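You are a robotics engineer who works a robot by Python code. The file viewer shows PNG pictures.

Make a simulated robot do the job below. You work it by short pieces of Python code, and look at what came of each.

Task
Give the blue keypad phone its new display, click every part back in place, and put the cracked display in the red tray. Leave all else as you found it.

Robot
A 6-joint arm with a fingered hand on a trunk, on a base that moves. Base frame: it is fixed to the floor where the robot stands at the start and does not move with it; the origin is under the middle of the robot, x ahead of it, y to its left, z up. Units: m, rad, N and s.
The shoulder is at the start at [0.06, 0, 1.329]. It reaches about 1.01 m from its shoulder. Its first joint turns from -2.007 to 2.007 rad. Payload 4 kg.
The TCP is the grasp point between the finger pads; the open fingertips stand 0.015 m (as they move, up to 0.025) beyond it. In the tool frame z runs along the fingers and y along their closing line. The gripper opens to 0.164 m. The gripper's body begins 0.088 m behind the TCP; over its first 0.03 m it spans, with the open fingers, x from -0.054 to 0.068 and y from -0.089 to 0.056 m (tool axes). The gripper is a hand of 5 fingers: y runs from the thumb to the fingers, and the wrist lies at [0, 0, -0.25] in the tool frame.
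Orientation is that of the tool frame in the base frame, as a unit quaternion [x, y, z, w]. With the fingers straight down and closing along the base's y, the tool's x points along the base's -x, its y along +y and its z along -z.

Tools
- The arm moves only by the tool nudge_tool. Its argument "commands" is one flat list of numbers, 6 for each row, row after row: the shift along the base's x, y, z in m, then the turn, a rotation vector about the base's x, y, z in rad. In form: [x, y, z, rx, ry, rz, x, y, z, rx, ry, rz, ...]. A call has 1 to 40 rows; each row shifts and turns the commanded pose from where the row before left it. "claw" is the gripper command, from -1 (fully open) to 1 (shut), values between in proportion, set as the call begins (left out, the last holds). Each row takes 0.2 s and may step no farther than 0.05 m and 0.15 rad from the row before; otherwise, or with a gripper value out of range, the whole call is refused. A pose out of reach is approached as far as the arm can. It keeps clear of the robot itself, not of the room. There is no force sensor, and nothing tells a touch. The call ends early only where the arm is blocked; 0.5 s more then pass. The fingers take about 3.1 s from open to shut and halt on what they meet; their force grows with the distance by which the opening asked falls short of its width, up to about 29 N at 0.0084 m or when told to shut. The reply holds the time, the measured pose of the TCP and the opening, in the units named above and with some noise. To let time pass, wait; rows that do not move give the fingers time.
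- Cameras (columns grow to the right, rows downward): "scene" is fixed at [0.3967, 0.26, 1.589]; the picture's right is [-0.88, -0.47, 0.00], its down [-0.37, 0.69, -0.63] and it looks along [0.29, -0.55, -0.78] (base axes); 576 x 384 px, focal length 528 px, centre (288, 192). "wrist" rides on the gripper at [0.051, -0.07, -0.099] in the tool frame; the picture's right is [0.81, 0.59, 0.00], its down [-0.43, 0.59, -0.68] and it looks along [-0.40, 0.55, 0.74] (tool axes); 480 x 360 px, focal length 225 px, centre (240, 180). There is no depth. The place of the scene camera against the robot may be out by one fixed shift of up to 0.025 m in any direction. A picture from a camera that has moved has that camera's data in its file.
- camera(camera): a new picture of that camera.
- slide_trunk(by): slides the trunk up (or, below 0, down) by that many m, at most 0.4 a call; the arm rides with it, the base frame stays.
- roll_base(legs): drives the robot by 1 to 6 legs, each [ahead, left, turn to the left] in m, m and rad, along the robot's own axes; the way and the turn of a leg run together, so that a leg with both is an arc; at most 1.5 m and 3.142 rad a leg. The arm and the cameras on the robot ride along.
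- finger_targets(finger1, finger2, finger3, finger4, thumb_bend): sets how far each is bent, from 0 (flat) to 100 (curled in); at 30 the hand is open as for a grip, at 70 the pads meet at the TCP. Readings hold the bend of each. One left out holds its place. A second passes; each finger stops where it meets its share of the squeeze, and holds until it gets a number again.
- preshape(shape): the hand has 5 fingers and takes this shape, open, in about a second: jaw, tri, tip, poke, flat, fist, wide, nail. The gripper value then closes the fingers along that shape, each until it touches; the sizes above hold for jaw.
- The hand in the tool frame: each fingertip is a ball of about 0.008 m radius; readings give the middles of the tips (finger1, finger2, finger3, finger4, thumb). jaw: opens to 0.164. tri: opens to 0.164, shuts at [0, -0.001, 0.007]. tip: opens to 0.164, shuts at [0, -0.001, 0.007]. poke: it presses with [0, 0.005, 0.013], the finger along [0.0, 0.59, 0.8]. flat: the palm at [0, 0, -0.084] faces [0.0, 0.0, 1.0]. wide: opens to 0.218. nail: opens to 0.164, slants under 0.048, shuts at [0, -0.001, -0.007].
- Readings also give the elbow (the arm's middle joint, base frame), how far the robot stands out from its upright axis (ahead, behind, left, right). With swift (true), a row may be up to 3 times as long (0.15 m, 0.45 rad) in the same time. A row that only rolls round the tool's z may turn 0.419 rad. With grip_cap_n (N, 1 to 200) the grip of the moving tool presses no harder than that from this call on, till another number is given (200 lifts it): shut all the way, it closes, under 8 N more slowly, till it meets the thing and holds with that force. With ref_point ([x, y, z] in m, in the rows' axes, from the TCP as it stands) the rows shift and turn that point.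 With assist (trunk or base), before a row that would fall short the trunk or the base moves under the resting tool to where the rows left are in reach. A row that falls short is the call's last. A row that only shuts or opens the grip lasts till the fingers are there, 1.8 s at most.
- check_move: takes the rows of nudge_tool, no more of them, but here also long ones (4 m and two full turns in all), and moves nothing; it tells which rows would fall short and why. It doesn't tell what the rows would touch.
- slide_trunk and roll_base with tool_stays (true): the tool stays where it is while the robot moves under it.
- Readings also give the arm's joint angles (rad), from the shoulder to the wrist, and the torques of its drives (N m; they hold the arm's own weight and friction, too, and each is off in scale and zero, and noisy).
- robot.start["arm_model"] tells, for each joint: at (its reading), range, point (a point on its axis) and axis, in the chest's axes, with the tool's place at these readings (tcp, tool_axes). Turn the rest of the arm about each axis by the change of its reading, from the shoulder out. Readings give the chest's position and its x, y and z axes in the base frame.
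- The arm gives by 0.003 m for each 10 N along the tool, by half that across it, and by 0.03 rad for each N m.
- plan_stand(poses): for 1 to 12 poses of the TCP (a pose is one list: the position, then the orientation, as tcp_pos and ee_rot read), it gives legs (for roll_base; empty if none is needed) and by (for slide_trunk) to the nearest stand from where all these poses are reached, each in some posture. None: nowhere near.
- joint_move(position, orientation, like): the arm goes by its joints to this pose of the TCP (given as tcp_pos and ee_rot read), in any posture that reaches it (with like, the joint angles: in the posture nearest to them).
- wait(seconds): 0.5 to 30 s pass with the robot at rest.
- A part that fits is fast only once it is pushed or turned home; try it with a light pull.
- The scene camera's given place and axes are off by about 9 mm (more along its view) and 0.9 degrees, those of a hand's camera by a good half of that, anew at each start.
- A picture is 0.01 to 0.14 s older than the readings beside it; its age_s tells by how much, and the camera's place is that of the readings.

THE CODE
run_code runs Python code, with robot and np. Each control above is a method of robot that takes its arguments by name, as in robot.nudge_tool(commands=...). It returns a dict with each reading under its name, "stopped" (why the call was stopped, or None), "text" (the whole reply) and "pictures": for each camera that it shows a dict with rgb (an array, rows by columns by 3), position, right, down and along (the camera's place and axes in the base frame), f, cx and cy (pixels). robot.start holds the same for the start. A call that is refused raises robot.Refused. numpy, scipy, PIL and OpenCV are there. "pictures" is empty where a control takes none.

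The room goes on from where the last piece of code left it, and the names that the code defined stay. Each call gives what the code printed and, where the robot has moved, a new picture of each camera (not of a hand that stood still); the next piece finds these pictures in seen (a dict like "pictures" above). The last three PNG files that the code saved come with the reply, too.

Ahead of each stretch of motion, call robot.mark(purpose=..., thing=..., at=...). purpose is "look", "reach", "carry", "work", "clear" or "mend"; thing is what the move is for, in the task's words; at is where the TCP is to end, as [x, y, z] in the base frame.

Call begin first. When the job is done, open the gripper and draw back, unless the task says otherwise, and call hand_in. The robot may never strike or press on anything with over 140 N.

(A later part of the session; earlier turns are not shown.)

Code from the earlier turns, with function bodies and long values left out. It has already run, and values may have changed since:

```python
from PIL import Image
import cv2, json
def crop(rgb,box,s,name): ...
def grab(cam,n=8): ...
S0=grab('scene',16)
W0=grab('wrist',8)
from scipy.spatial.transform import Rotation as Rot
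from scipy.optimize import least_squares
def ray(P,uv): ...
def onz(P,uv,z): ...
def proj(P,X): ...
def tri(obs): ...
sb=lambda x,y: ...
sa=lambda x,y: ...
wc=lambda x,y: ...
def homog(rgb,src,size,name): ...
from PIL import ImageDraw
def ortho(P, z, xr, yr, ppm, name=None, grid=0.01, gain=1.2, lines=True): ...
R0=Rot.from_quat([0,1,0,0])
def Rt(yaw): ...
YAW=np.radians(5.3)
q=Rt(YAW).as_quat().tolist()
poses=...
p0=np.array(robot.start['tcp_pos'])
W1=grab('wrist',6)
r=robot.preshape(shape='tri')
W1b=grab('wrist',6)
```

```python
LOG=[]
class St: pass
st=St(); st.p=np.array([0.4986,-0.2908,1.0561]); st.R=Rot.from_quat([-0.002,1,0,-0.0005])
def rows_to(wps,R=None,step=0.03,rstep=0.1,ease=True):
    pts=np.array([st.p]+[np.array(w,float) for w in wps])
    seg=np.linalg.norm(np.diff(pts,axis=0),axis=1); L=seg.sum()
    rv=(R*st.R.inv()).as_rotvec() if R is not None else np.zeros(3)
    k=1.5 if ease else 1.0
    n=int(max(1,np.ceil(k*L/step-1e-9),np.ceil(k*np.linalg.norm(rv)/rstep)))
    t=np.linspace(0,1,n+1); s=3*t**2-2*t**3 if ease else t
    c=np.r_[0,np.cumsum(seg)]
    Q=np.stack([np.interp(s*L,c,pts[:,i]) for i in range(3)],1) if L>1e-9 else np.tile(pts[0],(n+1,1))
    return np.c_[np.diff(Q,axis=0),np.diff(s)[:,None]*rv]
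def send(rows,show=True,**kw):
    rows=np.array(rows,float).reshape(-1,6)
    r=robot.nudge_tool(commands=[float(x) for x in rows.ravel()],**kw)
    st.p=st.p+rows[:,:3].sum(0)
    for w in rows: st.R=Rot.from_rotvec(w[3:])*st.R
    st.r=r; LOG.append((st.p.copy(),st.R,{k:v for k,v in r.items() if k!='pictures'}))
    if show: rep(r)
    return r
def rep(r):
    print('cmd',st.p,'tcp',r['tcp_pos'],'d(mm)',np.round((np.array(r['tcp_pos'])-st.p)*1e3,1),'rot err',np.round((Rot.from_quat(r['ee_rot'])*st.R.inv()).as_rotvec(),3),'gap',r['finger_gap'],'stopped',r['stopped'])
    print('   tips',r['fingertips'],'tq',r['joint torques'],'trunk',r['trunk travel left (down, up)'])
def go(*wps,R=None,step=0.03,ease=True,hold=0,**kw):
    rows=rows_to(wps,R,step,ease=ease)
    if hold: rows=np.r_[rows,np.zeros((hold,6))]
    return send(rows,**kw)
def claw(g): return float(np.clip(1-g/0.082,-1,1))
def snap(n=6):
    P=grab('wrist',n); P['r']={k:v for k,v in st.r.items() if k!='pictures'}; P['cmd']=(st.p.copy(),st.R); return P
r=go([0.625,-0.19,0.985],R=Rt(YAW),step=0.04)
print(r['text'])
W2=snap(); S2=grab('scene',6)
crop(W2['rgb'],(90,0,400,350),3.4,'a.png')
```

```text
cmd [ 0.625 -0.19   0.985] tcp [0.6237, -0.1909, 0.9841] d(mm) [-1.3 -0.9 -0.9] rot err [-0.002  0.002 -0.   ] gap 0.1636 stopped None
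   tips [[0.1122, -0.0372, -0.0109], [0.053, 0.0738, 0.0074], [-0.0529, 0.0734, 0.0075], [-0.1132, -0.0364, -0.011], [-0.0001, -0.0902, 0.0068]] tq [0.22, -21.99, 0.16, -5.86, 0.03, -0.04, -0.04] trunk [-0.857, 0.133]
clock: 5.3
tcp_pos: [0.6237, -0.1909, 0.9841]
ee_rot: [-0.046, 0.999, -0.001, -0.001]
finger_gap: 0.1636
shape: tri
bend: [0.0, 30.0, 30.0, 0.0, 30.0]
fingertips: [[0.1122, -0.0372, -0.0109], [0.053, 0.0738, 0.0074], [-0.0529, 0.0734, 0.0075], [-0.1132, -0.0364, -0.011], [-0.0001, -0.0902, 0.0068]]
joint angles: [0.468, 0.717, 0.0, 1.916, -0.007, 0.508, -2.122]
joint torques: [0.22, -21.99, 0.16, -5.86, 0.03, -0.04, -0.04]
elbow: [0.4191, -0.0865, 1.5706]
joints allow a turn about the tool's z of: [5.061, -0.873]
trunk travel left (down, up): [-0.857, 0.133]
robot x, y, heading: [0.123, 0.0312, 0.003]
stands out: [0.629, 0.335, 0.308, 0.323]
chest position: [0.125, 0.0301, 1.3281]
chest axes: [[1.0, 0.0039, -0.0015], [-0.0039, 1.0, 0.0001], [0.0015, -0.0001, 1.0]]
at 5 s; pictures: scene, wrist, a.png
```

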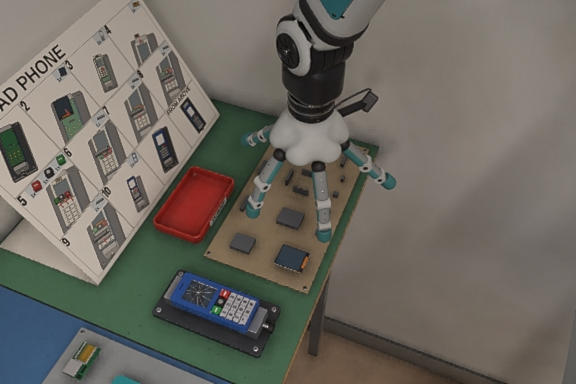

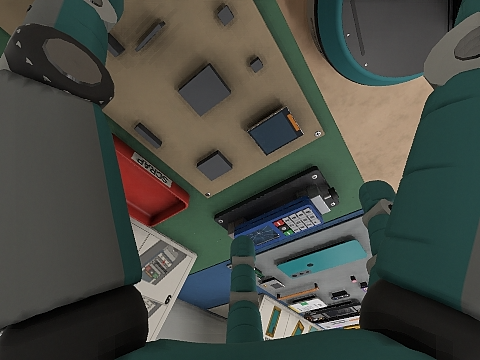

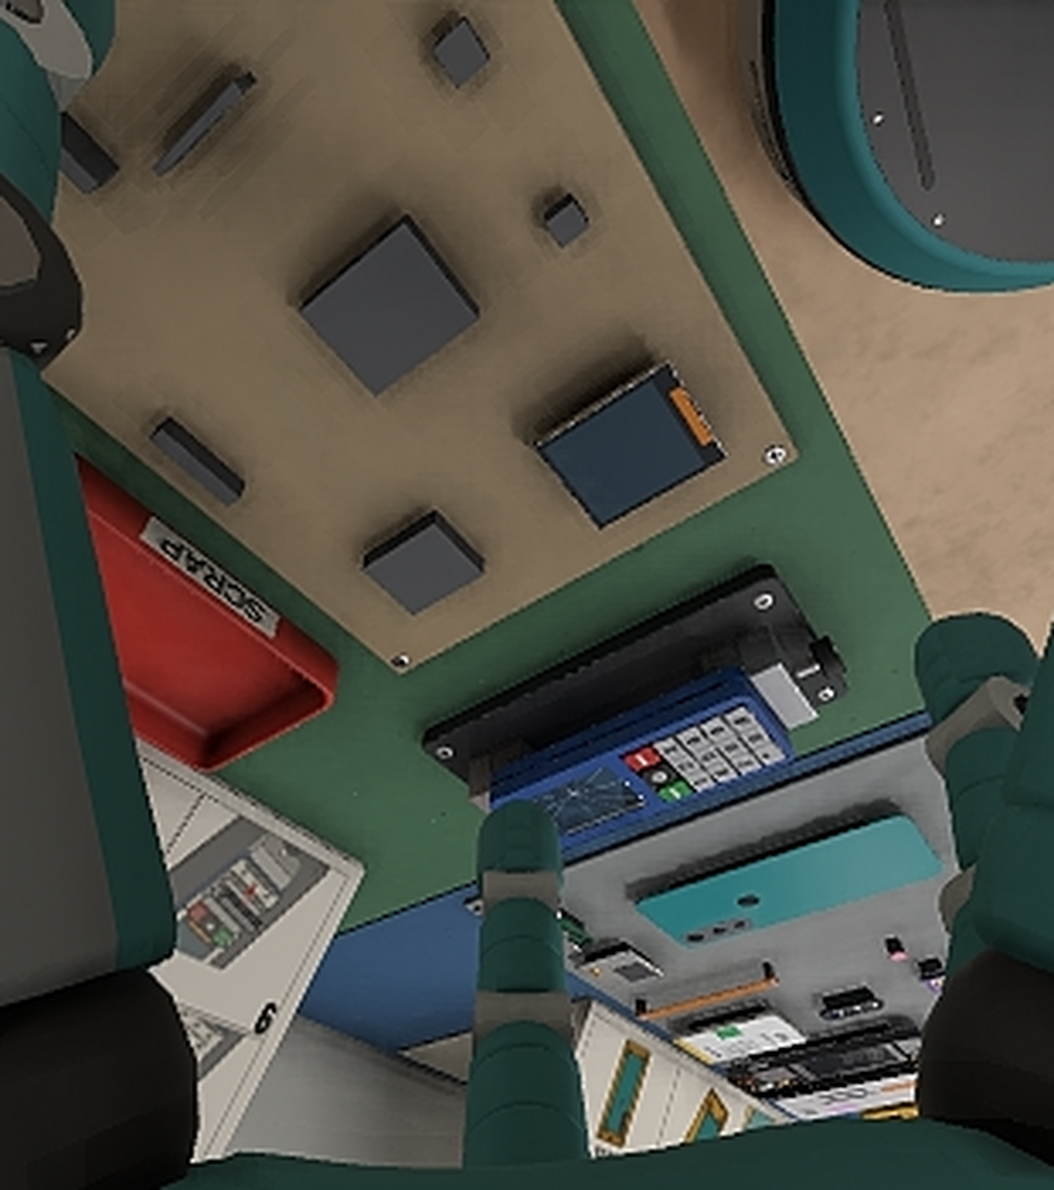

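```python
r=go([0.645,-0.065,0.948],step=0.04)
W3=snap(); S3=grab('scene',6)
crop(W3['rgb'],(130,80,390,300),4.5,'a.png')
```

```text
cmd [ 0.645 -0.065  0.948] tcp [0.6428, -0.0638, 0.9486] d(mm) [-2.2  1.2  0.6] rot err [-0.004  0.002 -0.   ] gap 0.1636 stopped None
   tips [[0.1122, -0.0372, -0.0109], [0.053, 0.0738, 0.0074], [-0.0529, 0.0734, 0.0075], [-0.1132, -0.0364, -0.011], [-0.0001, -0.0902, 0.0068]] tq [0.42, -21.05, 0.11, -5.03, -0.02, 0.14, 0.12] trunk [-0.857, 0.133]
at 7 s; pictures: scene, wrist, a.png
```

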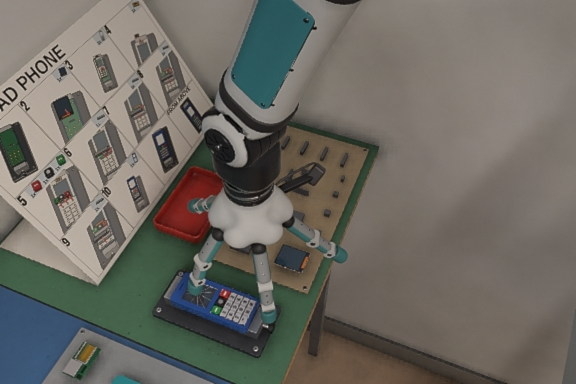

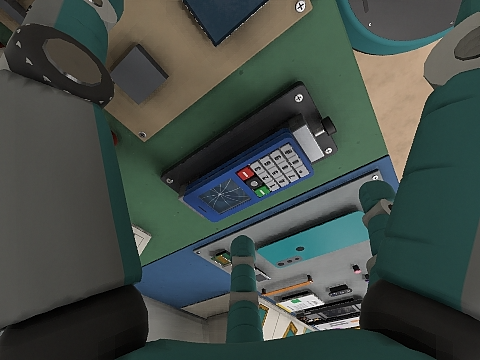

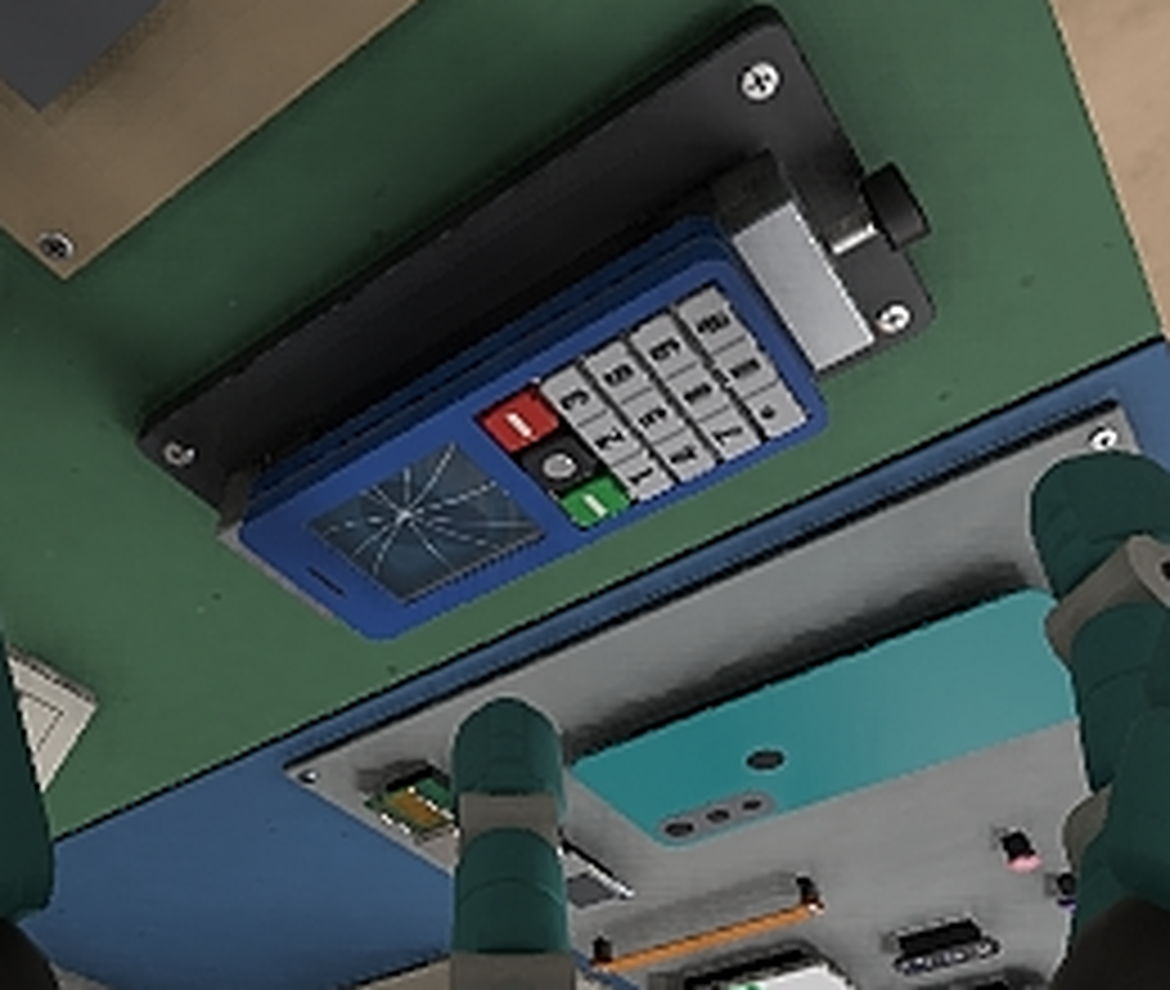

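```python
W0['r']={k:v for k,v in robot.start.items() if k!='pictures'}
def camR(P): return np.stack([P['right'],P['down'],P['along']],1)
# nominal camera in tool frame
for P in (W0,W2,W3):
    Rq=Rot.from_quat(P['r']['ee_rot']).as_matrix()
    print((Rq.T@camR(P)).T, Rq.T@(P['position']-P['r']['tcp_pos']))
def sheet(items,name,half=14,s=7,cols=6,gain=1.3):
    w=2*half*s; rows=(len(items)+cols-1)//cols
    out=Image.new('RGB',(w*min(cols,len(items)),w*rows))
    for i,(P,uv,lab) in enumerate(items):
        M=np.float32([[1/s,0,uv[0]-half-0.5+0.5/s],[0,1/s,uv[1]-half-0.5+0.5/s]])
        im=cv2.warpAffine(np.asarray(P['rgb'],np.float32),M,(w,w),flags=cv2.INTER_CUBIC|cv2.WARP_INVERSE_MAP)
        im=Image.fromarray(np.clip(im*gain,0,255).astype('uint8')); d=ImageDraw.Draw(im)
        d.ellipse([w/2-2,w/2-2,w/2+2,w/2+2],outline=(255,0,255)); d.text((2,2),'%s %.1f,%.1f'%(lab,uv[0],uv[1]),fill=(255,255,0))
        out.paste(im,((i%cols)*w,(i//cols)*w))
    out.save(name)
def tipsw(r): return np.array(r['tcp_pos'])+Rot.from_quat(r['ee_rot']).apply(r['fingertips'])
it=[]
for P,r_ in ((S0,W0['r']),(S2,W2['r']),(S3,W3['r'])):
    T=tipsw(r_)
    for i in range(4): it.append((P,proj(P,T[i]),'f%d'%(i+1)))
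sheet(it,'a.png',half=22,s=6,cols=4)
T=tipsw(W2['r'])
sheet([(W2,proj(W2,T[i]),'f%d'%(i+1)) for i in (1,2)],'b.png',half=30,s=9,gain=1.8)
```

```text
[[ 0.81    0.5865  0.0025]
 [-0.4304  0.5973 -0.6768]
 [-0.3984  0.5471  0.7362]] [ 0.0498 -0.069  -0.0999]
[[ 0.8093  0.5874 -0.0008]
 [-0.4333  0.596  -0.676 ]
 [-0.3966  0.5474  0.7369]] [ 0.0497 -0.0695 -0.0983]
[[ 0.8094  0.5874 -0.0017]
 [-0.4331  0.5947 -0.6774]
 [-0.3969  0.549   0.7356]] [ 0.0505 -0.0696 -0.0993]
at 7 s; pictures: a.png, b.png
```

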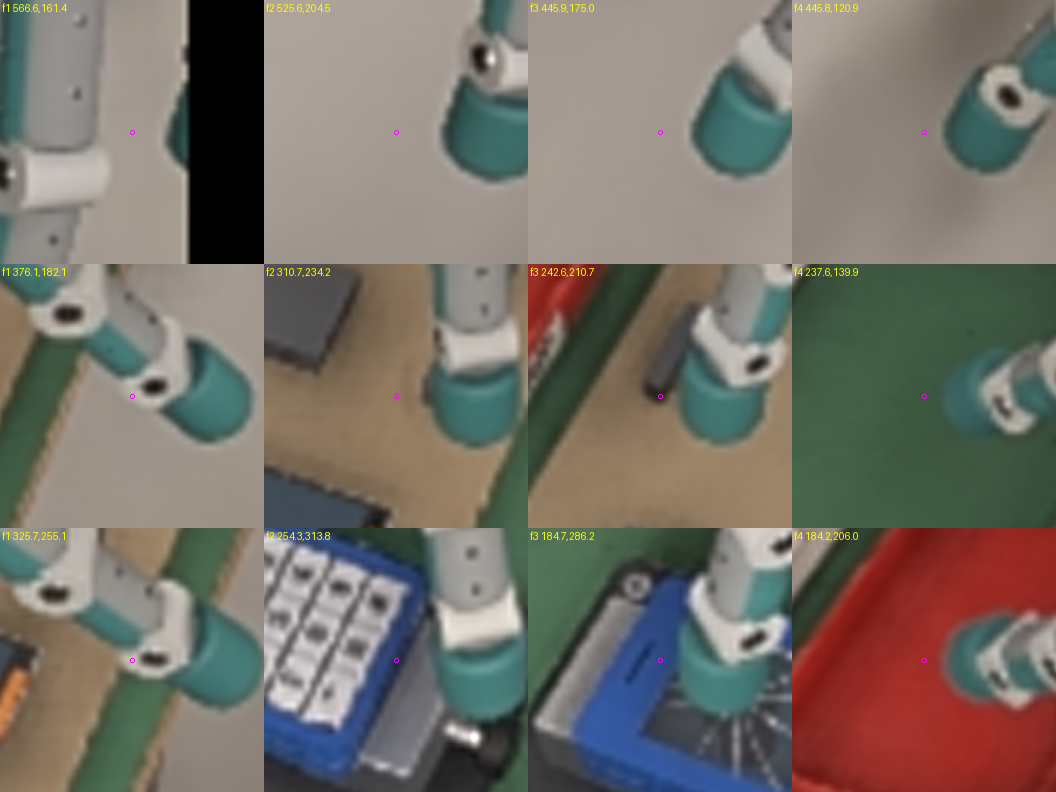

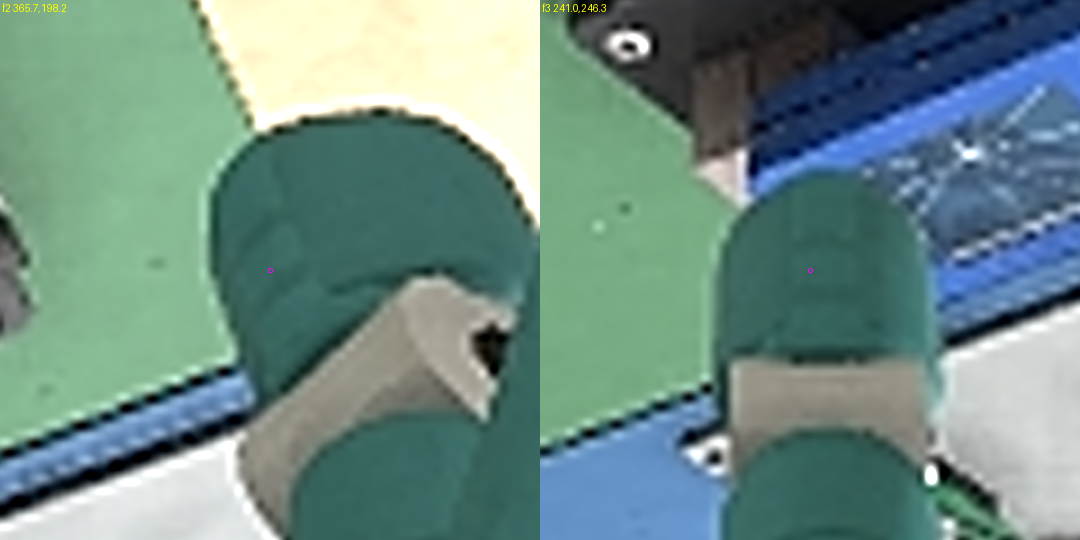

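```python
w3=lambda x,y:np.array([130+x/4.5,80+y/4.5]); w2=lambda x,y:np.array([90+x/3.4,y/3.4])
V={'S0':S0,'W0':W0,'W1':W1b,'W2':W2,'W3':W3}
OBS={
'hNR':{'W3':w3(760,80),'W2':w2(764,600),'S0':sa(902,383),'W0':wc(529,422)},
'hNL':{'W3':w3(893,318),'W2':w2(826,693),'S0':sa(775,657)},
'hFR':{'W3':w3(178,455),'W2':w2(445,752),'S0':sa(250,132)},
'b1':{'W3':np.array([300.3,6.5]),'W2':w2(776,455),'S0':sb(629,1037),'W0':wc(500,352)},
'b2':{'W3':w3(56,246),'W2':w2(401,661),'S0':sb(51,826),'W0':wc(301,465)},
'red':{'W3':w3(520,424),'W2':w2(642,760),'S0':sa(561,268),'W0':wc(463,529)},
'blk':{'W3':w3(559,466),'W2':w2(658,777),'S0':sa(530,326)},
'grn':{'W3':w3(594,503),'W2':w2(675,792),'S0':sa(500,383),'W0':wc(495,546)},
'crack':{'W3':w3(404,515),'W2':w2(574,793),'S0':sa(373,262)},
'ncirc':{'W3':w3(765,760),'W2':w2(749,901)},
'nfar':{'W3':w3(308,777),'W2':w2(476,905),'S0':np.array([82.5,334.])},
'nnear':{'W3':w3(1104,439),'W0':wc(709,489)},
'pFL':{'W3':w3(38,108),'W2':w2(415,614),'S0':sb(178,783),'W0':wc(297,446)},
'ped3':{'W2':w2(566,225),'S0':sb(710,700),'W0':wc(324,272)},
'ped2':{'W2':w2(461,55),'S0':sb(765,580),'W0':wc(245,219)},
'sqFL':{'W2':w2(377,394),'S0':sb(458,632),'W0':wc(240,347)},
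'dFL':{'W2':w2(601,527),'S0':sb(446,884),'W0':wc(399,398)},
}
class Cal: pass
cal=Cal(); cal.w=np.zeros(6); cal.s=np.zeros(6); cal.d={}
def corr(P,x,d=None):
    Rm=camR(P); pos=P['position']+Rm@x[:3]; Rm=Rm@Rot.from_rotvec(x[3:6]).as_matrix()
    if d is not None: pos=pos+d[:3]; Rm=Rot.from_rotvec(d[3:]).as_matrix()@Rm
    Q=dict(P); Q.update(position=pos,right=Rm[:,0],down=Rm[:,1],along=Rm[:,2]); return Q
def C(n):
    return corr(V[n],cal.s) if n[0]=='S' else corr(V[n],cal.w,cal.d.get(n))
# fingertip visual centres (scene), from the contact sheet
def cs(uv,px,py,col,row): return np.array(uv)+(np.array([px-264*col,py-264*row])-132)/6
FT=[(W0['r'],1,cs((525.6,204.5),496,128,1,0)),(W0['r'],2,cs((445.9,175.0),741,128,2,0)),(W0['r'],3,cs((445.8,120.9),986,131,3,0)),
    (W2['r'],0,cs((376.1,182.1),208,398,0,1)),(W2['r'],1,cs((310.7,234.2),475,402,1,1)),(W2['r'],2,cs((242.6,210.7),721,401,2,1)),(W2['r'],3,cs((237.6,139.9),982,397,3,1)),
    (W3['r'],0,cs((325.7,255.1),219,664,0,2)),(W3['r'],1,cs((254.3,313.8),483,676,1,2)),(W3['r'],2,cs((184.7,286.2),723,673,2,2)),(W3['r'],3,cs((184.2,206.0),985,660,3,2))]
def vis(r,i,dr,dz):
    t=np.array(r['fingertips'][i]); u=np.r_[t[:2]/np.linalg.norm(t[:2]),0]
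    return t+dr*u+[0,0,dz]
EXTRA=[]
def BA(verbose=True):
    names=list(OBS); wn=[n for n in V if n[0]=='W']
    X0=np.array([tri([(C(v),uv) for v,uv in OBS[n].items()])[0] for n in names])
    def unpack(x):
        return x[:6],x[6:12],x[12:14],dict(zip(wn,x[14:14+6*len(wn)].reshape(-1,6))),x[14+6*len(wn):].reshape(-1,3)
    def res(x):
        w,s,tp,d,X=unpack(x)
        cam={n:(corr(V[n],s) if n[0]=='S' else corr(V[n],w,d[n])) for n in V}
        out=[]
        for n,Xn in zip(names,X):
            for v,uv in OBS[n].items(): out+=list((proj(cam[v],Xn)-uv)/0.35)
        for r_,i,uv in FT:
            out+=list((proj(cam['S0'],np.array(r_['tcp_pos'])+Rot.from_quat(r_['ee_rot']).apply(vis(r_,i,*tp)))-uv)/0.7)
        for f in EXTRA: out+=list(f(cam,tp,dict(zip(names,X))))
        out+=list(w/np.r_[[0.004]*3,[0.007]*3])+list(s/np.r_[[0.02]*3,[0.015]*3])+[(tp[0]-0.002)/0.003,(tp[1]+0.002)/0.001]
        for n in wn: out+=list(d[n]/np.r_[[0.0005]*3,[0.001]*3])
        return np.array(out)
    x0=np.r_[cal.w,cal.s,0.002,-0.002,np.zeros(6*len(wn)),X0.ravel()]
    so=least_squares(res,x0,loss='soft_l1',x_scale=0.001)
    cal.w,cal.s,cal.tp,cal.d,X=unpack(so.x); cal.X=dict(zip(names,X))
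    sd=np.sqrt(np.diag(np.linalg.inv(so.jac.T@so.jac)))
    print('w',cal.w,'+-',sd[:6],'\ns',cal.s,'+-',sd[6:12],'\ntp',cal.tp,sd[12:14],'cost',so.cost,len(so.fun))
    if verbose:
        for n in names: print(n,cal.X[n],{v:np.round(proj(C(v),cal.X[n])-uv,1).tolist() for v,uv in OBS[n].items()})
        print({n:np.round(cal.d[n]*1e3,1).tolist() for n in wn})
    return so
so=BA()
T=[np.array(W2['r']['tcp_pos'])+Rot.from_quat(W2['r']['ee_rot']).apply(vis(W2['r'],i,*cal.tp)) for i in (1,2)]
sheet([(W2,proj(C('W2'),t),'f') for t in T],'b.png',half=30,s=9,gain=1.8)
```

```text
w [-0.0018  0.0072  0.0052  0.0073  0.0034  0.0013] +- [0.0023 0.0036 0.0018 0.0029 0.0036 0.0048] 
s [-0.0207  0.0051  0.0051  0.0091  0.0047  0.0043] +- [0.0043 0.0049 0.0019 0.0064 0.0055 0.0021] 
tp [ 0.0016 -0.002 ] [0.0005 0.001 ] cost 22.593175955017813 170
hNR [ 0.6002 -0.0408  0.8628] {'W3': [0.0, 0.1], 'W2': [-0.1, -0.0], 'S0': [0.3, 0.0], 'W0': [-0.0, 0.0]}
hNL [0.594  0.0246 0.8633] {'W3': [-0.0, 0.0], 'W2': [-0.0, 0.1], 'S0': [0.1, 0.0]}
hFR [ 0.7577 -0.026   0.8637] {'W3': [-0.1, -0.0], 'W2': [-0.1, 0.2], 'S0': [0.2, 0.4]}
b1 [ 0.5768 -0.0973  0.8584] {'W3': [0.2, 0.0], 'W2': [-0.4, 0.2], 'S0': [0.2, -0.1], 'W0': [-0.1, -0.4]}
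b2 [ 0.743  -0.0818  0.8584] {'W3': [-0.2, 0.1], 'W2': [-0.1, 0.0], 'S0': [0.3, 0.3], 'W0': [0.3, -0.1]}
red [ 0.6669 -0.016   0.8965] {'W3': [-0.1, -0.0], 'W2': [0.1, -0.1], 'S0': [-0.0, 0.0], 'W0': [-0.1, 0.2]}
blk [ 0.6657 -0.0019  0.8964] {'W3': [-0.1, 0.0], 'W2': [0.3, -0.1], 'S0': [-0.1, -0.1]}
grn [0.6643 0.0116 0.8962] {'W3': [0.1, -0.0], 'W2': [-0.1, -0.1], 'S0': [-0.1, -0.1], 'W0': [0.2, 0.1]}
crack [ 0.7048 -0.0015  0.8904] {'W3': [0.0, -0.1], 'W2': [0.0, 0.1], 'S0': [-0.0, -0.0]}
ncirc [0.6804 0.1724 0.8696] {'W3': [0.1, -0.0], 'W2': [-0.1, 0.1]}
nfar [0.8312 0.1196 0.8556] {'W3': [-0.1, -0.7], 'W2': [0.7, 0.3], 'S0': [-0.2, -0.2]}
nnear [0.5581 0.0939 0.8571] {'W3': [-0.1, -0.1], 'W0': [0.2, 0.2]}
pFL [ 0.7177 -0.1062  0.8664] {'W3': [0.1, 0.1], 'W2': [-0.2, 0.0], 'S0': [0.1, -0.4], 'W0': [0.4, -0.5]}
ped3 [ 0.6031 -0.1982  0.8638] {'W2': [0.1, -0.1], 'S0': [-0.3, 0.1], 'W0': [-0.2, 0.1]}
ped2 [ 0.6072 -0.2432  0.8632] {'W2': [0.1, -0.1], 'S0': [-0.2, 0.1], 'W0': [-0.3, 0.1]}
sqFL [ 0.6751 -0.1858  0.8658] {'W2': [0.0, 0.1], 'S0': [-0.1, -0.3], 'W0': [0.2, -0.3]}
dFL [ 0.637  -0.109   0.8702] {'W2': [0.1, -0.1], 'S0': [-0.0, 0.1], 'W0': [-0.4, 0.1]}
{'W0': [-0.1, -0.1, -0.1, -0.1, 0.5, 0.3], 'W1': [0.0, 0.0, 0.0, -0.0, -0.0, -0.0], 'W2': [-0.1, 0.3, 0.4, 0.8, -0.4, 0.1], 'W3': [0.3, -0.1, -0.2, -0.7, 0.0, -0.4]}
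at 7 s; pictures: b.png
```

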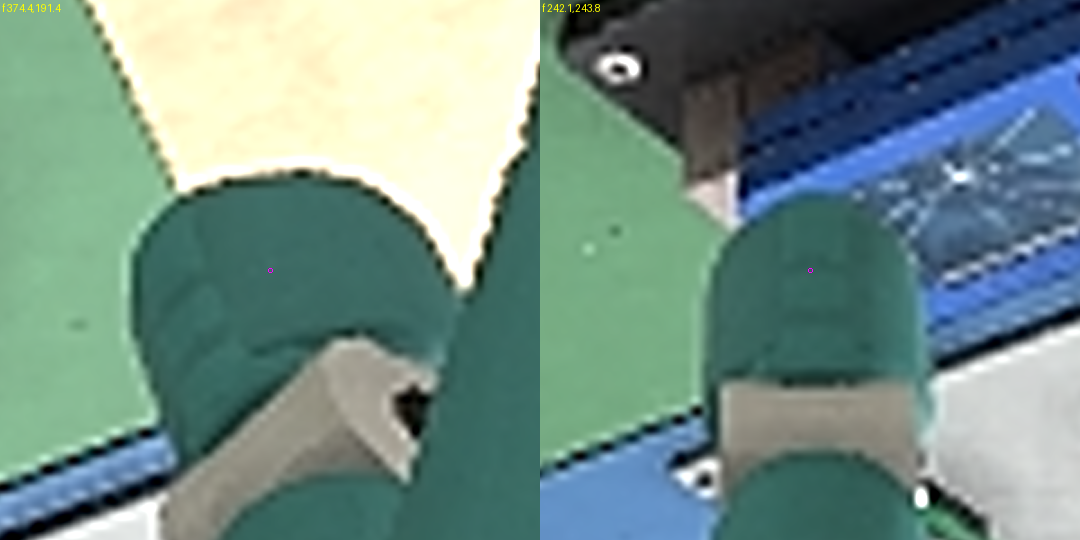

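```python
def tipcon(cam,tp,X):
    out=[]
    for n in ('W0','W2','W3'):
        r_=V[n]['r']; Q=corr(V[n],cur_w[0]) if False else cam[n]
        for i,uv in ((1,(376.4,195.2)),(2,(242.7,247.6))):
            out+=list((proj(Q,np.array(r_['tcp_pos'])+Rot.from_quat(r_['ee_rot']).apply(vis(r_,i,*tp)))-uv)/1.5)
    return out
EXTRA[:]=[tipcon]
so=BA()
d=cal.X['hFR']-cal.X['hNR']; print('holder yaw',np.degrees(np.arctan2(d[1],d[0])))
d=cal.X['b2']-cal.X['b1']; print('board yaw',np.degrees(np.arctan2(d[1],d[0])))
```

```text
w [-0.0025  0.0045  0.0063  0.0071  0.0019  0.0001] +- [0.0009 0.001  0.0011 0.0026 0.003  0.004 ] 
s [-0.0213  0.005   0.0056  0.0087  0.0057  0.0035] +- [0.0041 0.0047 0.0018 0.0062 0.0052 0.0019] 
tp [ 0.0016 -0.002 ] [0.0004 0.001 ] cost 23.87073175333668 182
hNR [ 0.6007 -0.0421  0.8598] {'W3': [0.0, 0.1], 'W2': [-0.1, -0.0], 'S0': [0.3, 0.0], 'W0': [0.0, 0.0]}
hNL [0.5945 0.0235 0.8602] {'W3': [-0.0, 0.0], 'W2': [-0.0, 0.1], 'S0': [0.1, 0.0]}
hFR [ 0.7586 -0.0272  0.8609] {'W3': [-0.1, -0.0], 'W2': [-0.1, 0.2], 'S0': [0.2, 0.3]}
b1 [ 0.5772 -0.0988  0.8555] {'W3': [0.2, 0.0], 'W2': [-0.4, 0.2], 'S0': [0.1, -0.0], 'W0': [-0.1, -0.4]}
b2 [ 0.7438 -0.0831  0.8556] {'W3': [-0.2, 0.1], 'W2': [-0.1, 0.0], 'S0': [0.3, 0.3], 'W0': [0.3, -0.2]}
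red [ 0.6675 -0.0172  0.8937] {'W3': [-0.1, 0.0], 'W2': [0.1, -0.1], 'S0': [0.0, 0.1], 'W0': [-0.1, 0.2]}
blk [ 0.6663 -0.0031  0.8935] {'W3': [-0.1, 0.0], 'W2': [0.3, -0.1], 'S0': [-0.1, -0.0]}
grn [0.6649 0.0105 0.8933] {'W3': [0.0, 0.0], 'W2': [-0.1, -0.1], 'S0': [-0.0, -0.1], 'W0': [0.2, 0.1]}
crack [ 0.7055 -0.0027  0.8876] {'W3': [-0.0, -0.1], 'W2': [-0.0, 0.1], 'S0': [0.0, 0.0]}
ncirc [0.6811 0.1721 0.8662] {'W3': [0.1, -0.0], 'W2': [-0.1, 0.1]}
nfar [0.8324 0.1189 0.8527] {'W3': [-0.0, -0.7], 'W2': [0.7, 0.2], 'S0': [-0.2, -0.2]}
nnear [0.5585 0.0926 0.8541] {'W3': [-0.1, -0.1], 'W0': [0.2, 0.3]}
pFL [ 0.7184 -0.1077  0.8637] {'W3': [0.1, 0.1], 'W2': [-0.2, 0.0], 'S0': [0.1, -0.4], 'W0': [0.4, -0.5]}
ped3 [ 0.6035 -0.1998  0.8612] {'W2': [0.1, -0.1], 'S0': [-0.3, 0.1], 'W0': [-0.2, 0.1]}
ped2 [ 0.6076 -0.2449  0.8607] {'W2': [0.1, -0.1], 'S0': [-0.2, 0.2], 'W0': [-0.3, 0.1]}
sqFL [ 0.6756 -0.1874  0.8632] {'W2': [0.0, 0.1], 'S0': [-0.0, -0.3], 'W0': [0.2, -0.4]}
dFL [ 0.6375 -0.1105  0.8674] {'W2': [0.1, -0.1], 'S0': [-0.0, 0.1], 'W0': [-0.4, 0.1]}
{'W0': [-0.2, -0.1, -0.2, -0.1, 0.6, 0.4], 'W1': [0.0, 0.0, 0.0, 0.0, 0.0, -0.0], 'W2': [-0.1, 0.2, 0.6, 0.8, -0.4, -0.0], 'W3': [0.4, -0.0, -0.2, -0.6, -0.0, -0.4]}
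holder yaw 5.398507067487954
board yaw 5.36978792164519
at 7 s; pictures: none, as the robot has not moved
```

```python
YAW=np.radians(5.39); ea=np.array([np.cos(YAW),np.sin(YAW),0]); eb=np.array([-np.sin(YAW),np.cos(YAW),0]); ez=np.array([0,0,1.])
ORG=np.array([0.6765,-0.0019,0])
def B(a,b,z): return ORG+a*1e-3*ea+b*1e-3*eb+z*1e-3*ez     # bench mm -> base m
def iB(X): X=np.asarray(X)-ORG; return np.stack([X@ea,X@eb,X@ez],-1)*1e3
def plane(P,O,eu,ev,ur,vr,s,grid=10,gain=1.4,lab='',gamma=1.0,lines=True):
    # picture x along eu from ur[0] to ur[1] (mm), picture y along ev from vr[0] to vr[1]
    su=np.sign(ur[1]-ur[0]); sv=np.sign(vr[1]-vr[0])
    us=ur[0]+su*(np.arange(int(abs(ur[1]-ur[0])*s))+0.5)/s; vs=vr[0]+sv*(np.arange(int(abs(vr[1]-vr[0])*s))+0.5)/s
    X=O+1e-3*(us[None,:,None]*eu+vs[:,None,None]*ev)
    uv=(proj(P,X)-0.5).astype(np.float32)
    im=cv2.remap(np.asarray(P['rgb'],np.float32),uv[...,0],uv[...,1],cv2.INTER_CUBIC)
    if grid is None: return im
    im=Image.fromarray((255*np.clip(im*gain/255,0,1)**gamma).astype('uint8')); d=ImageDraw.Draw(im,'RGBA')
    for u in np.arange(np.ceil(min(ur)/grid)*grid,max(ur)+1e-6,grid):
        x=abs(u-ur[0])*s; d.line([(x,0),(x,im.height if lines else 6)],fill=(255,255,0,70)); d.text((x+2,1),'%g'%u,fill=(255,255,0,255))
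    for v in np.arange(np.ceil(min(vr)/grid)*grid,max(vr)+1e-6,grid):
        y=abs(v-vr[0])*s; d.line([(0,y),(im.width if lines else 6,y)],fill=(255,255,0,70)); d.text((1,y-11),'%g'%v,fill=(255,255,0,255))
    d.text((im.width-60,im.height-12),lab,fill=(255,0,255,255))
    return im
def top(n,z,ar,br,s,**kw):   # a to the right, b up
    P=C(n) if isinstance(n,str) else n
    return plane(P,B(0,0,z),ea,eb,ar,(br[1],br[0]),s,lab='%s z%g'%(n if isinstance(n,str) else '',z),**kw)
def side(n,b,ar,zr,s,**kw):
    P=C(n) if isinstance(n,str) else n
    return plane(P,B(0,b,0),ea,ez,ar,(zr[1],zr[0]),s,lab='%s b%g'%(n if isinstance(n,str) else '',b),**kw)
def stack(ims,name,cols=1):
    w=max(i.width for i in ims); hs=[max(i.height for i in ims[k:k+cols]) for k in range(0,len(ims),cols)]
    out=Image.new('RGB',(w*cols,sum(hs)))
    for k,i in enumerate(ims): out.paste(i,((k%cols)*w,sum(hs[:k//cols])))
    out.save(name)
for n in cal.X: print(n,np.round(iB(cal.X[n]),1))
stack([top(n,891,(-80,80),(-32,32),7) for n in ('W3','W2','S0')],'a.png')
```

```text
hNR [-79.3 -32.9 859.8]
hNL [-79.3  33.  860.2]
hFR [ 79.4 -32.9 860.9]
b1 [-107.9  -87.2  855.5]
b2 [ 59.4 -87.2 855.6]
red [-10.4 -14.4 893.7]
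blk [-10.2  -0.2 893.5]
grn [-10.4  13.4 893.3]
crack [ 28.8  -3.5 887.6]
ncirc [ 21.  172.8 866.2]
nfar [166.5 105.6 852.7]
nnear [-108.6  105.2  854.1]
pFL [  31.7 -109.2  863.7]
ped3 [ -91.3 -190.2  861.2]
ped2 [ -91.5 -235.5  860.7]
sqFL [ -18.3 -184.6  863.2]
dFL [ -49.1 -104.5  867.4]
at 7 s; pictures: a.png
```

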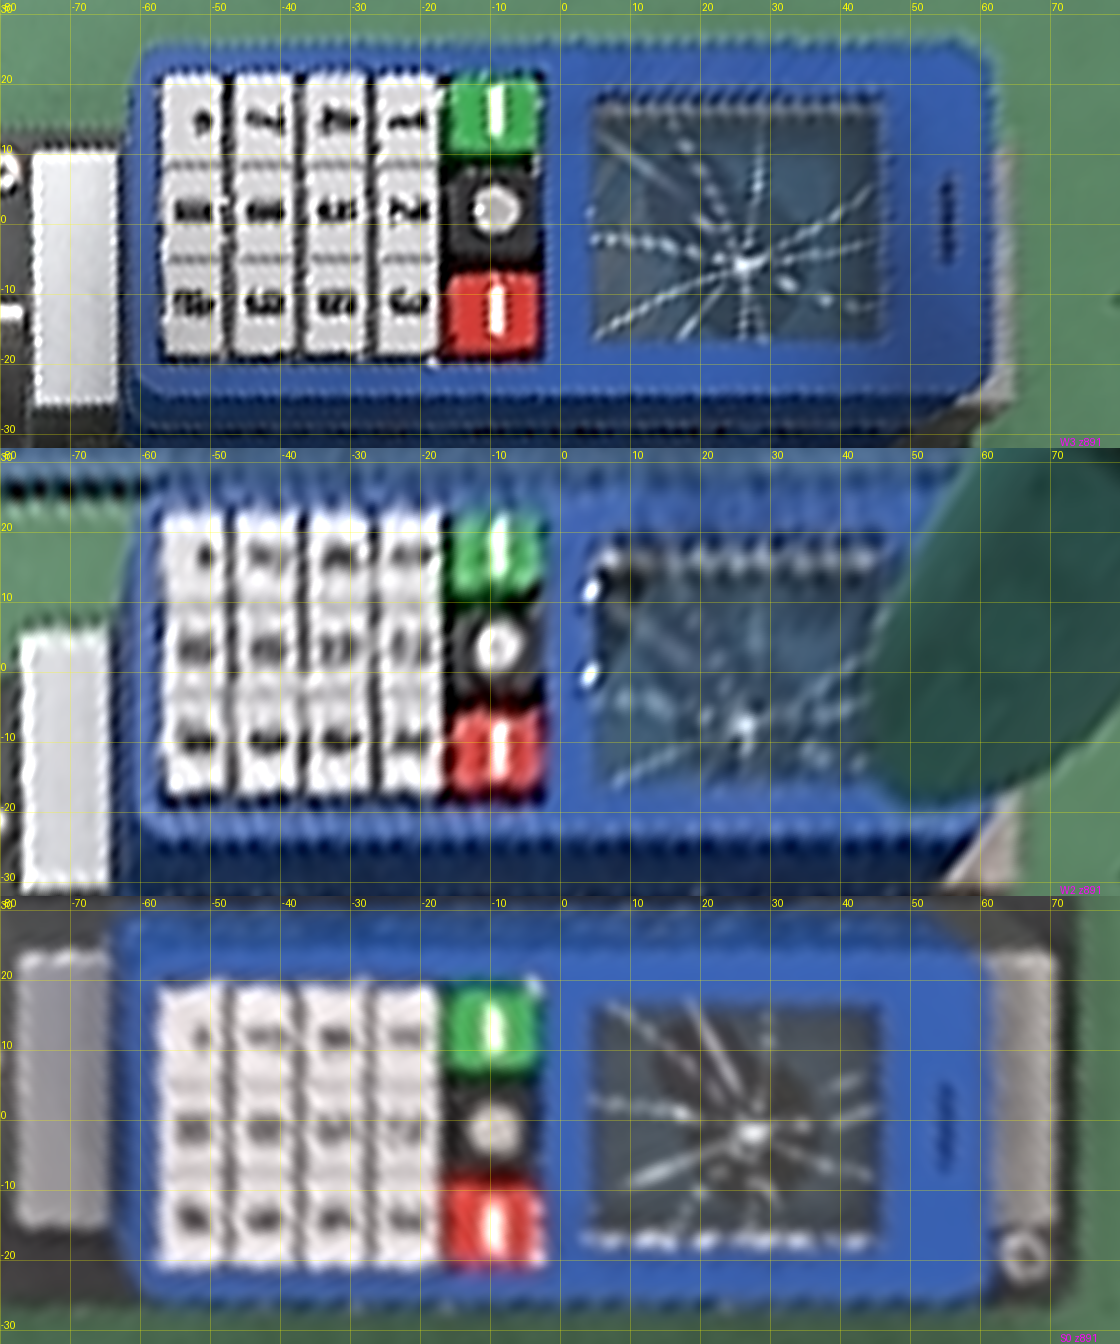

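```python
stack([side('W3',-25.5,(-75,75),(862,900),8,grid=5,gamma=0.6,lines=False),side('W2',-25.5,(-75,75),(862,900),8,grid=5,gamma=0.6,lines=False),side('S0',25.5,(-75,75),(862,900),8,grid=5,gamma=0.6,lines=False)],'a.png')
for n,b in (('W3',-25.5),('W2',-25.5),('S0',25.5)):
    im=side(n,b,(-45,30),(872,897),2,grid=None).mean(1)
    print(n,[(897-(i+0.5)/2,int(v[2])) for i,v in enumerate(im)])
```

```text
W3 [(896.75, 115), (896.25, 116), (895.75, 116), (895.25, 116), (894.75, 118), (894.25, 119), (893.75, 117), (893.25, 109), (892.75, 93), (892.25, 74), (891.75, 60), (891.25, 53), (890.75, 51), (890.25, 53), (889.75, 54), (889.25, 54), (888.75, 53), (888.25, 52), (887.75, 52), (887.25, 53), (886.75, 56), (886.25, 58), (885.75, 58), (885.25, 53), (884.75, 44), (884.25, 36), (883.75, 32), (883.25, 34), (882.75, 40), (882.25, 46), (881.75, 49), (881.25, 51), (880.75, 50), (880.25, 48), (879.75, 47), (879.25, 48), (878.75, 48), (878.25, 47), (877.75, 42), (877.25, 34), (876.75, 24), (876.25, 15), (875.75, 10), (875.25, 8), (874.75, 8), (874.25, 9), (873.75, 10), (873.25, 10), (872.75, 9), (872.25, 9)]
W2 [(896.75, 85), (896.25, 97), (895.75, 111), (895.25, 121), (894.75, 128), (894.25, 130), (893.75, 128), (893.25, 118), (892.75, 102), (892.25, 82), (891.75, 65), (891.25, 55), (890.75, 51), (890.25, 53), (889.75, 54), (889.25, 55), (888.75, 54), (888.25, 54), (887.75, 54), (887.25, 55), (886.75, 55), (886.25, 55), (885.75, 53), (885.25, 48), (884.75, 42), (884.25, 35), (883.75, 33), (883.25, 35), (882.75, 41), (882.25, 48), (881.75, 52), (881.25, 54), (880.75, 53), (880.25, 52), (879.75, 51), (879.25, 50), (878.75, 50), (878.25, 48), (877.75, 43), (877.25, 37), (876.75, 29), (876.25, 22), (875.75, 17), (875.25, 14), (874.75, 13), (874.25, 13), (873.75, 14), (873.25, 14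), (872.75, 13), (872.25, 13)]
S0 [(896.75, 127), (896.25, 126), (895.75, 124), (895.25, 122), (894.75, 120), (894.25, 117), (893.75, 115), (893.25, 112), (892.75, 110), (892.25, 108), (891.75, 106), (891.25, 104), (890.75, 103), (890.25, 102), (889.75, 102), (889.25, 102), (888.75, 101), (888.25, 101), (887.75, 101), (887.25, 101), (886.75, 100), (886.25, 100), (885.75, 99), (885.25, 98), (884.75, 97), (884.25, 96), (883.75, 95), (883.25, 94), (882.75, 93), (882.25, 91), (881.75, 90), (881.25, 89), (880.75, 87), (880.25, 84), (879.75, 81), (879.25, 78), (878.75, 74), (878.25, 70), (877.75, 66), (877.25, 62), (876.75, 58), (876.25, 54), (875.75, 51), (875.25, 48), (874.75, 45), (874.25, 44), (873.75, 42), (873.25, 41), (872.75, 40), (872.25, 39)]
at 7 s; pictures: a.png
```

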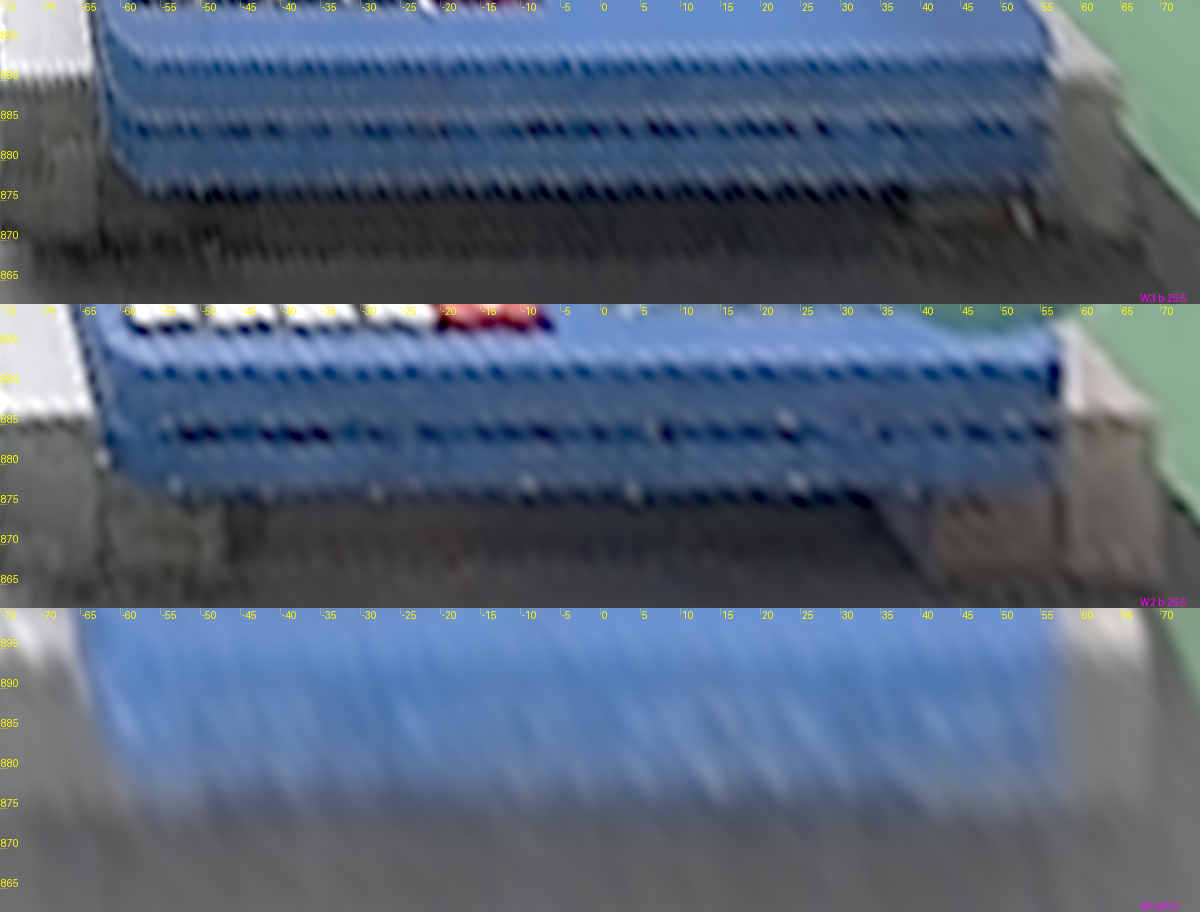

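```python
robot.mark(purpose='reach',thing='front cover of the blue keypad phone',at=B(0,0,895).tolist())
r=go(B(-3,-12,932),B(0,0,918),R=Rt(YAW),step=0.016,claw=claw(0.078))
print(r['text'])
V['W4']=snap(); V['S4']=grab('scene',6)
crop(V['W4']['rgb'],(100,40,400,320),3.8,'a.png')
crop(V['S4']['rgb'],(140,220,320,370),6,'b.png')
```

```text
cmd [ 0.6765 -0.0019  0.918 ] tcp [0.6745, -0.0006, 0.9199] d(mm) [-2.   1.3  1.9] rot err [-0.004  0.002 -0.002] gap 0.0781 stopped None
   tips [[0.1093, -0.0358, -0.0089], [0.027, 0.0376, 0.007], [-0.0272, 0.0373, 0.0074], [-0.1097, -0.0361, -0.0096], [0.0, -0.0495, 0.0072]] tq [-0.29, -22.31, 0.18, -4.96, 0.01, -0.03, 0.02] trunk [-0.857, 0.133]
clock: 8.9
tcp_pos: [0.6745, -0.0006, 0.9199]
ee_rot: [-0.046, 0.999, -0.002, -0.001]
finger_gap: 0.0781
shape: tri
bend: [0.0, 52.0, 52.0, 0.0, 50.0]
fingertips: [[0.1093, -0.0358, -0.0089], [0.027, 0.0376, 0.007], [-0.0272, 0.0373, 0.0074], [-0.1097, -0.0361, -0.0096], [0.0, -0.0495, 0.0072]]
joint angles: [0.066, 0.871, 0.0, 1.861, -0.007, 0.412, -1.719]
joint torques: [-0.29, -22.31, 0.18, -4.96, 0.01, -0.03, 0.02]
elbow: [0.4792, 0.0142, 1.5246]
joints allow a turn about the tool's z of: [4.712, -1.222]
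trunk travel left (down, up): [-0.857, 0.133]
robot x, y, heading: [0.123, 0.0312, 0.003]
stands out: [0.678, 0.335, 0.308, 0.308]
chest position: [0.1256, 0.0318, 1.3278]
chest axes: [[1.0, 0.0039, -0.0018], [-0.0039, 1.0, -0.0007], [0.0018, 0.0007, 1.0]]
at 9 s; pictures: scene, wrist, a.png, b.png
```

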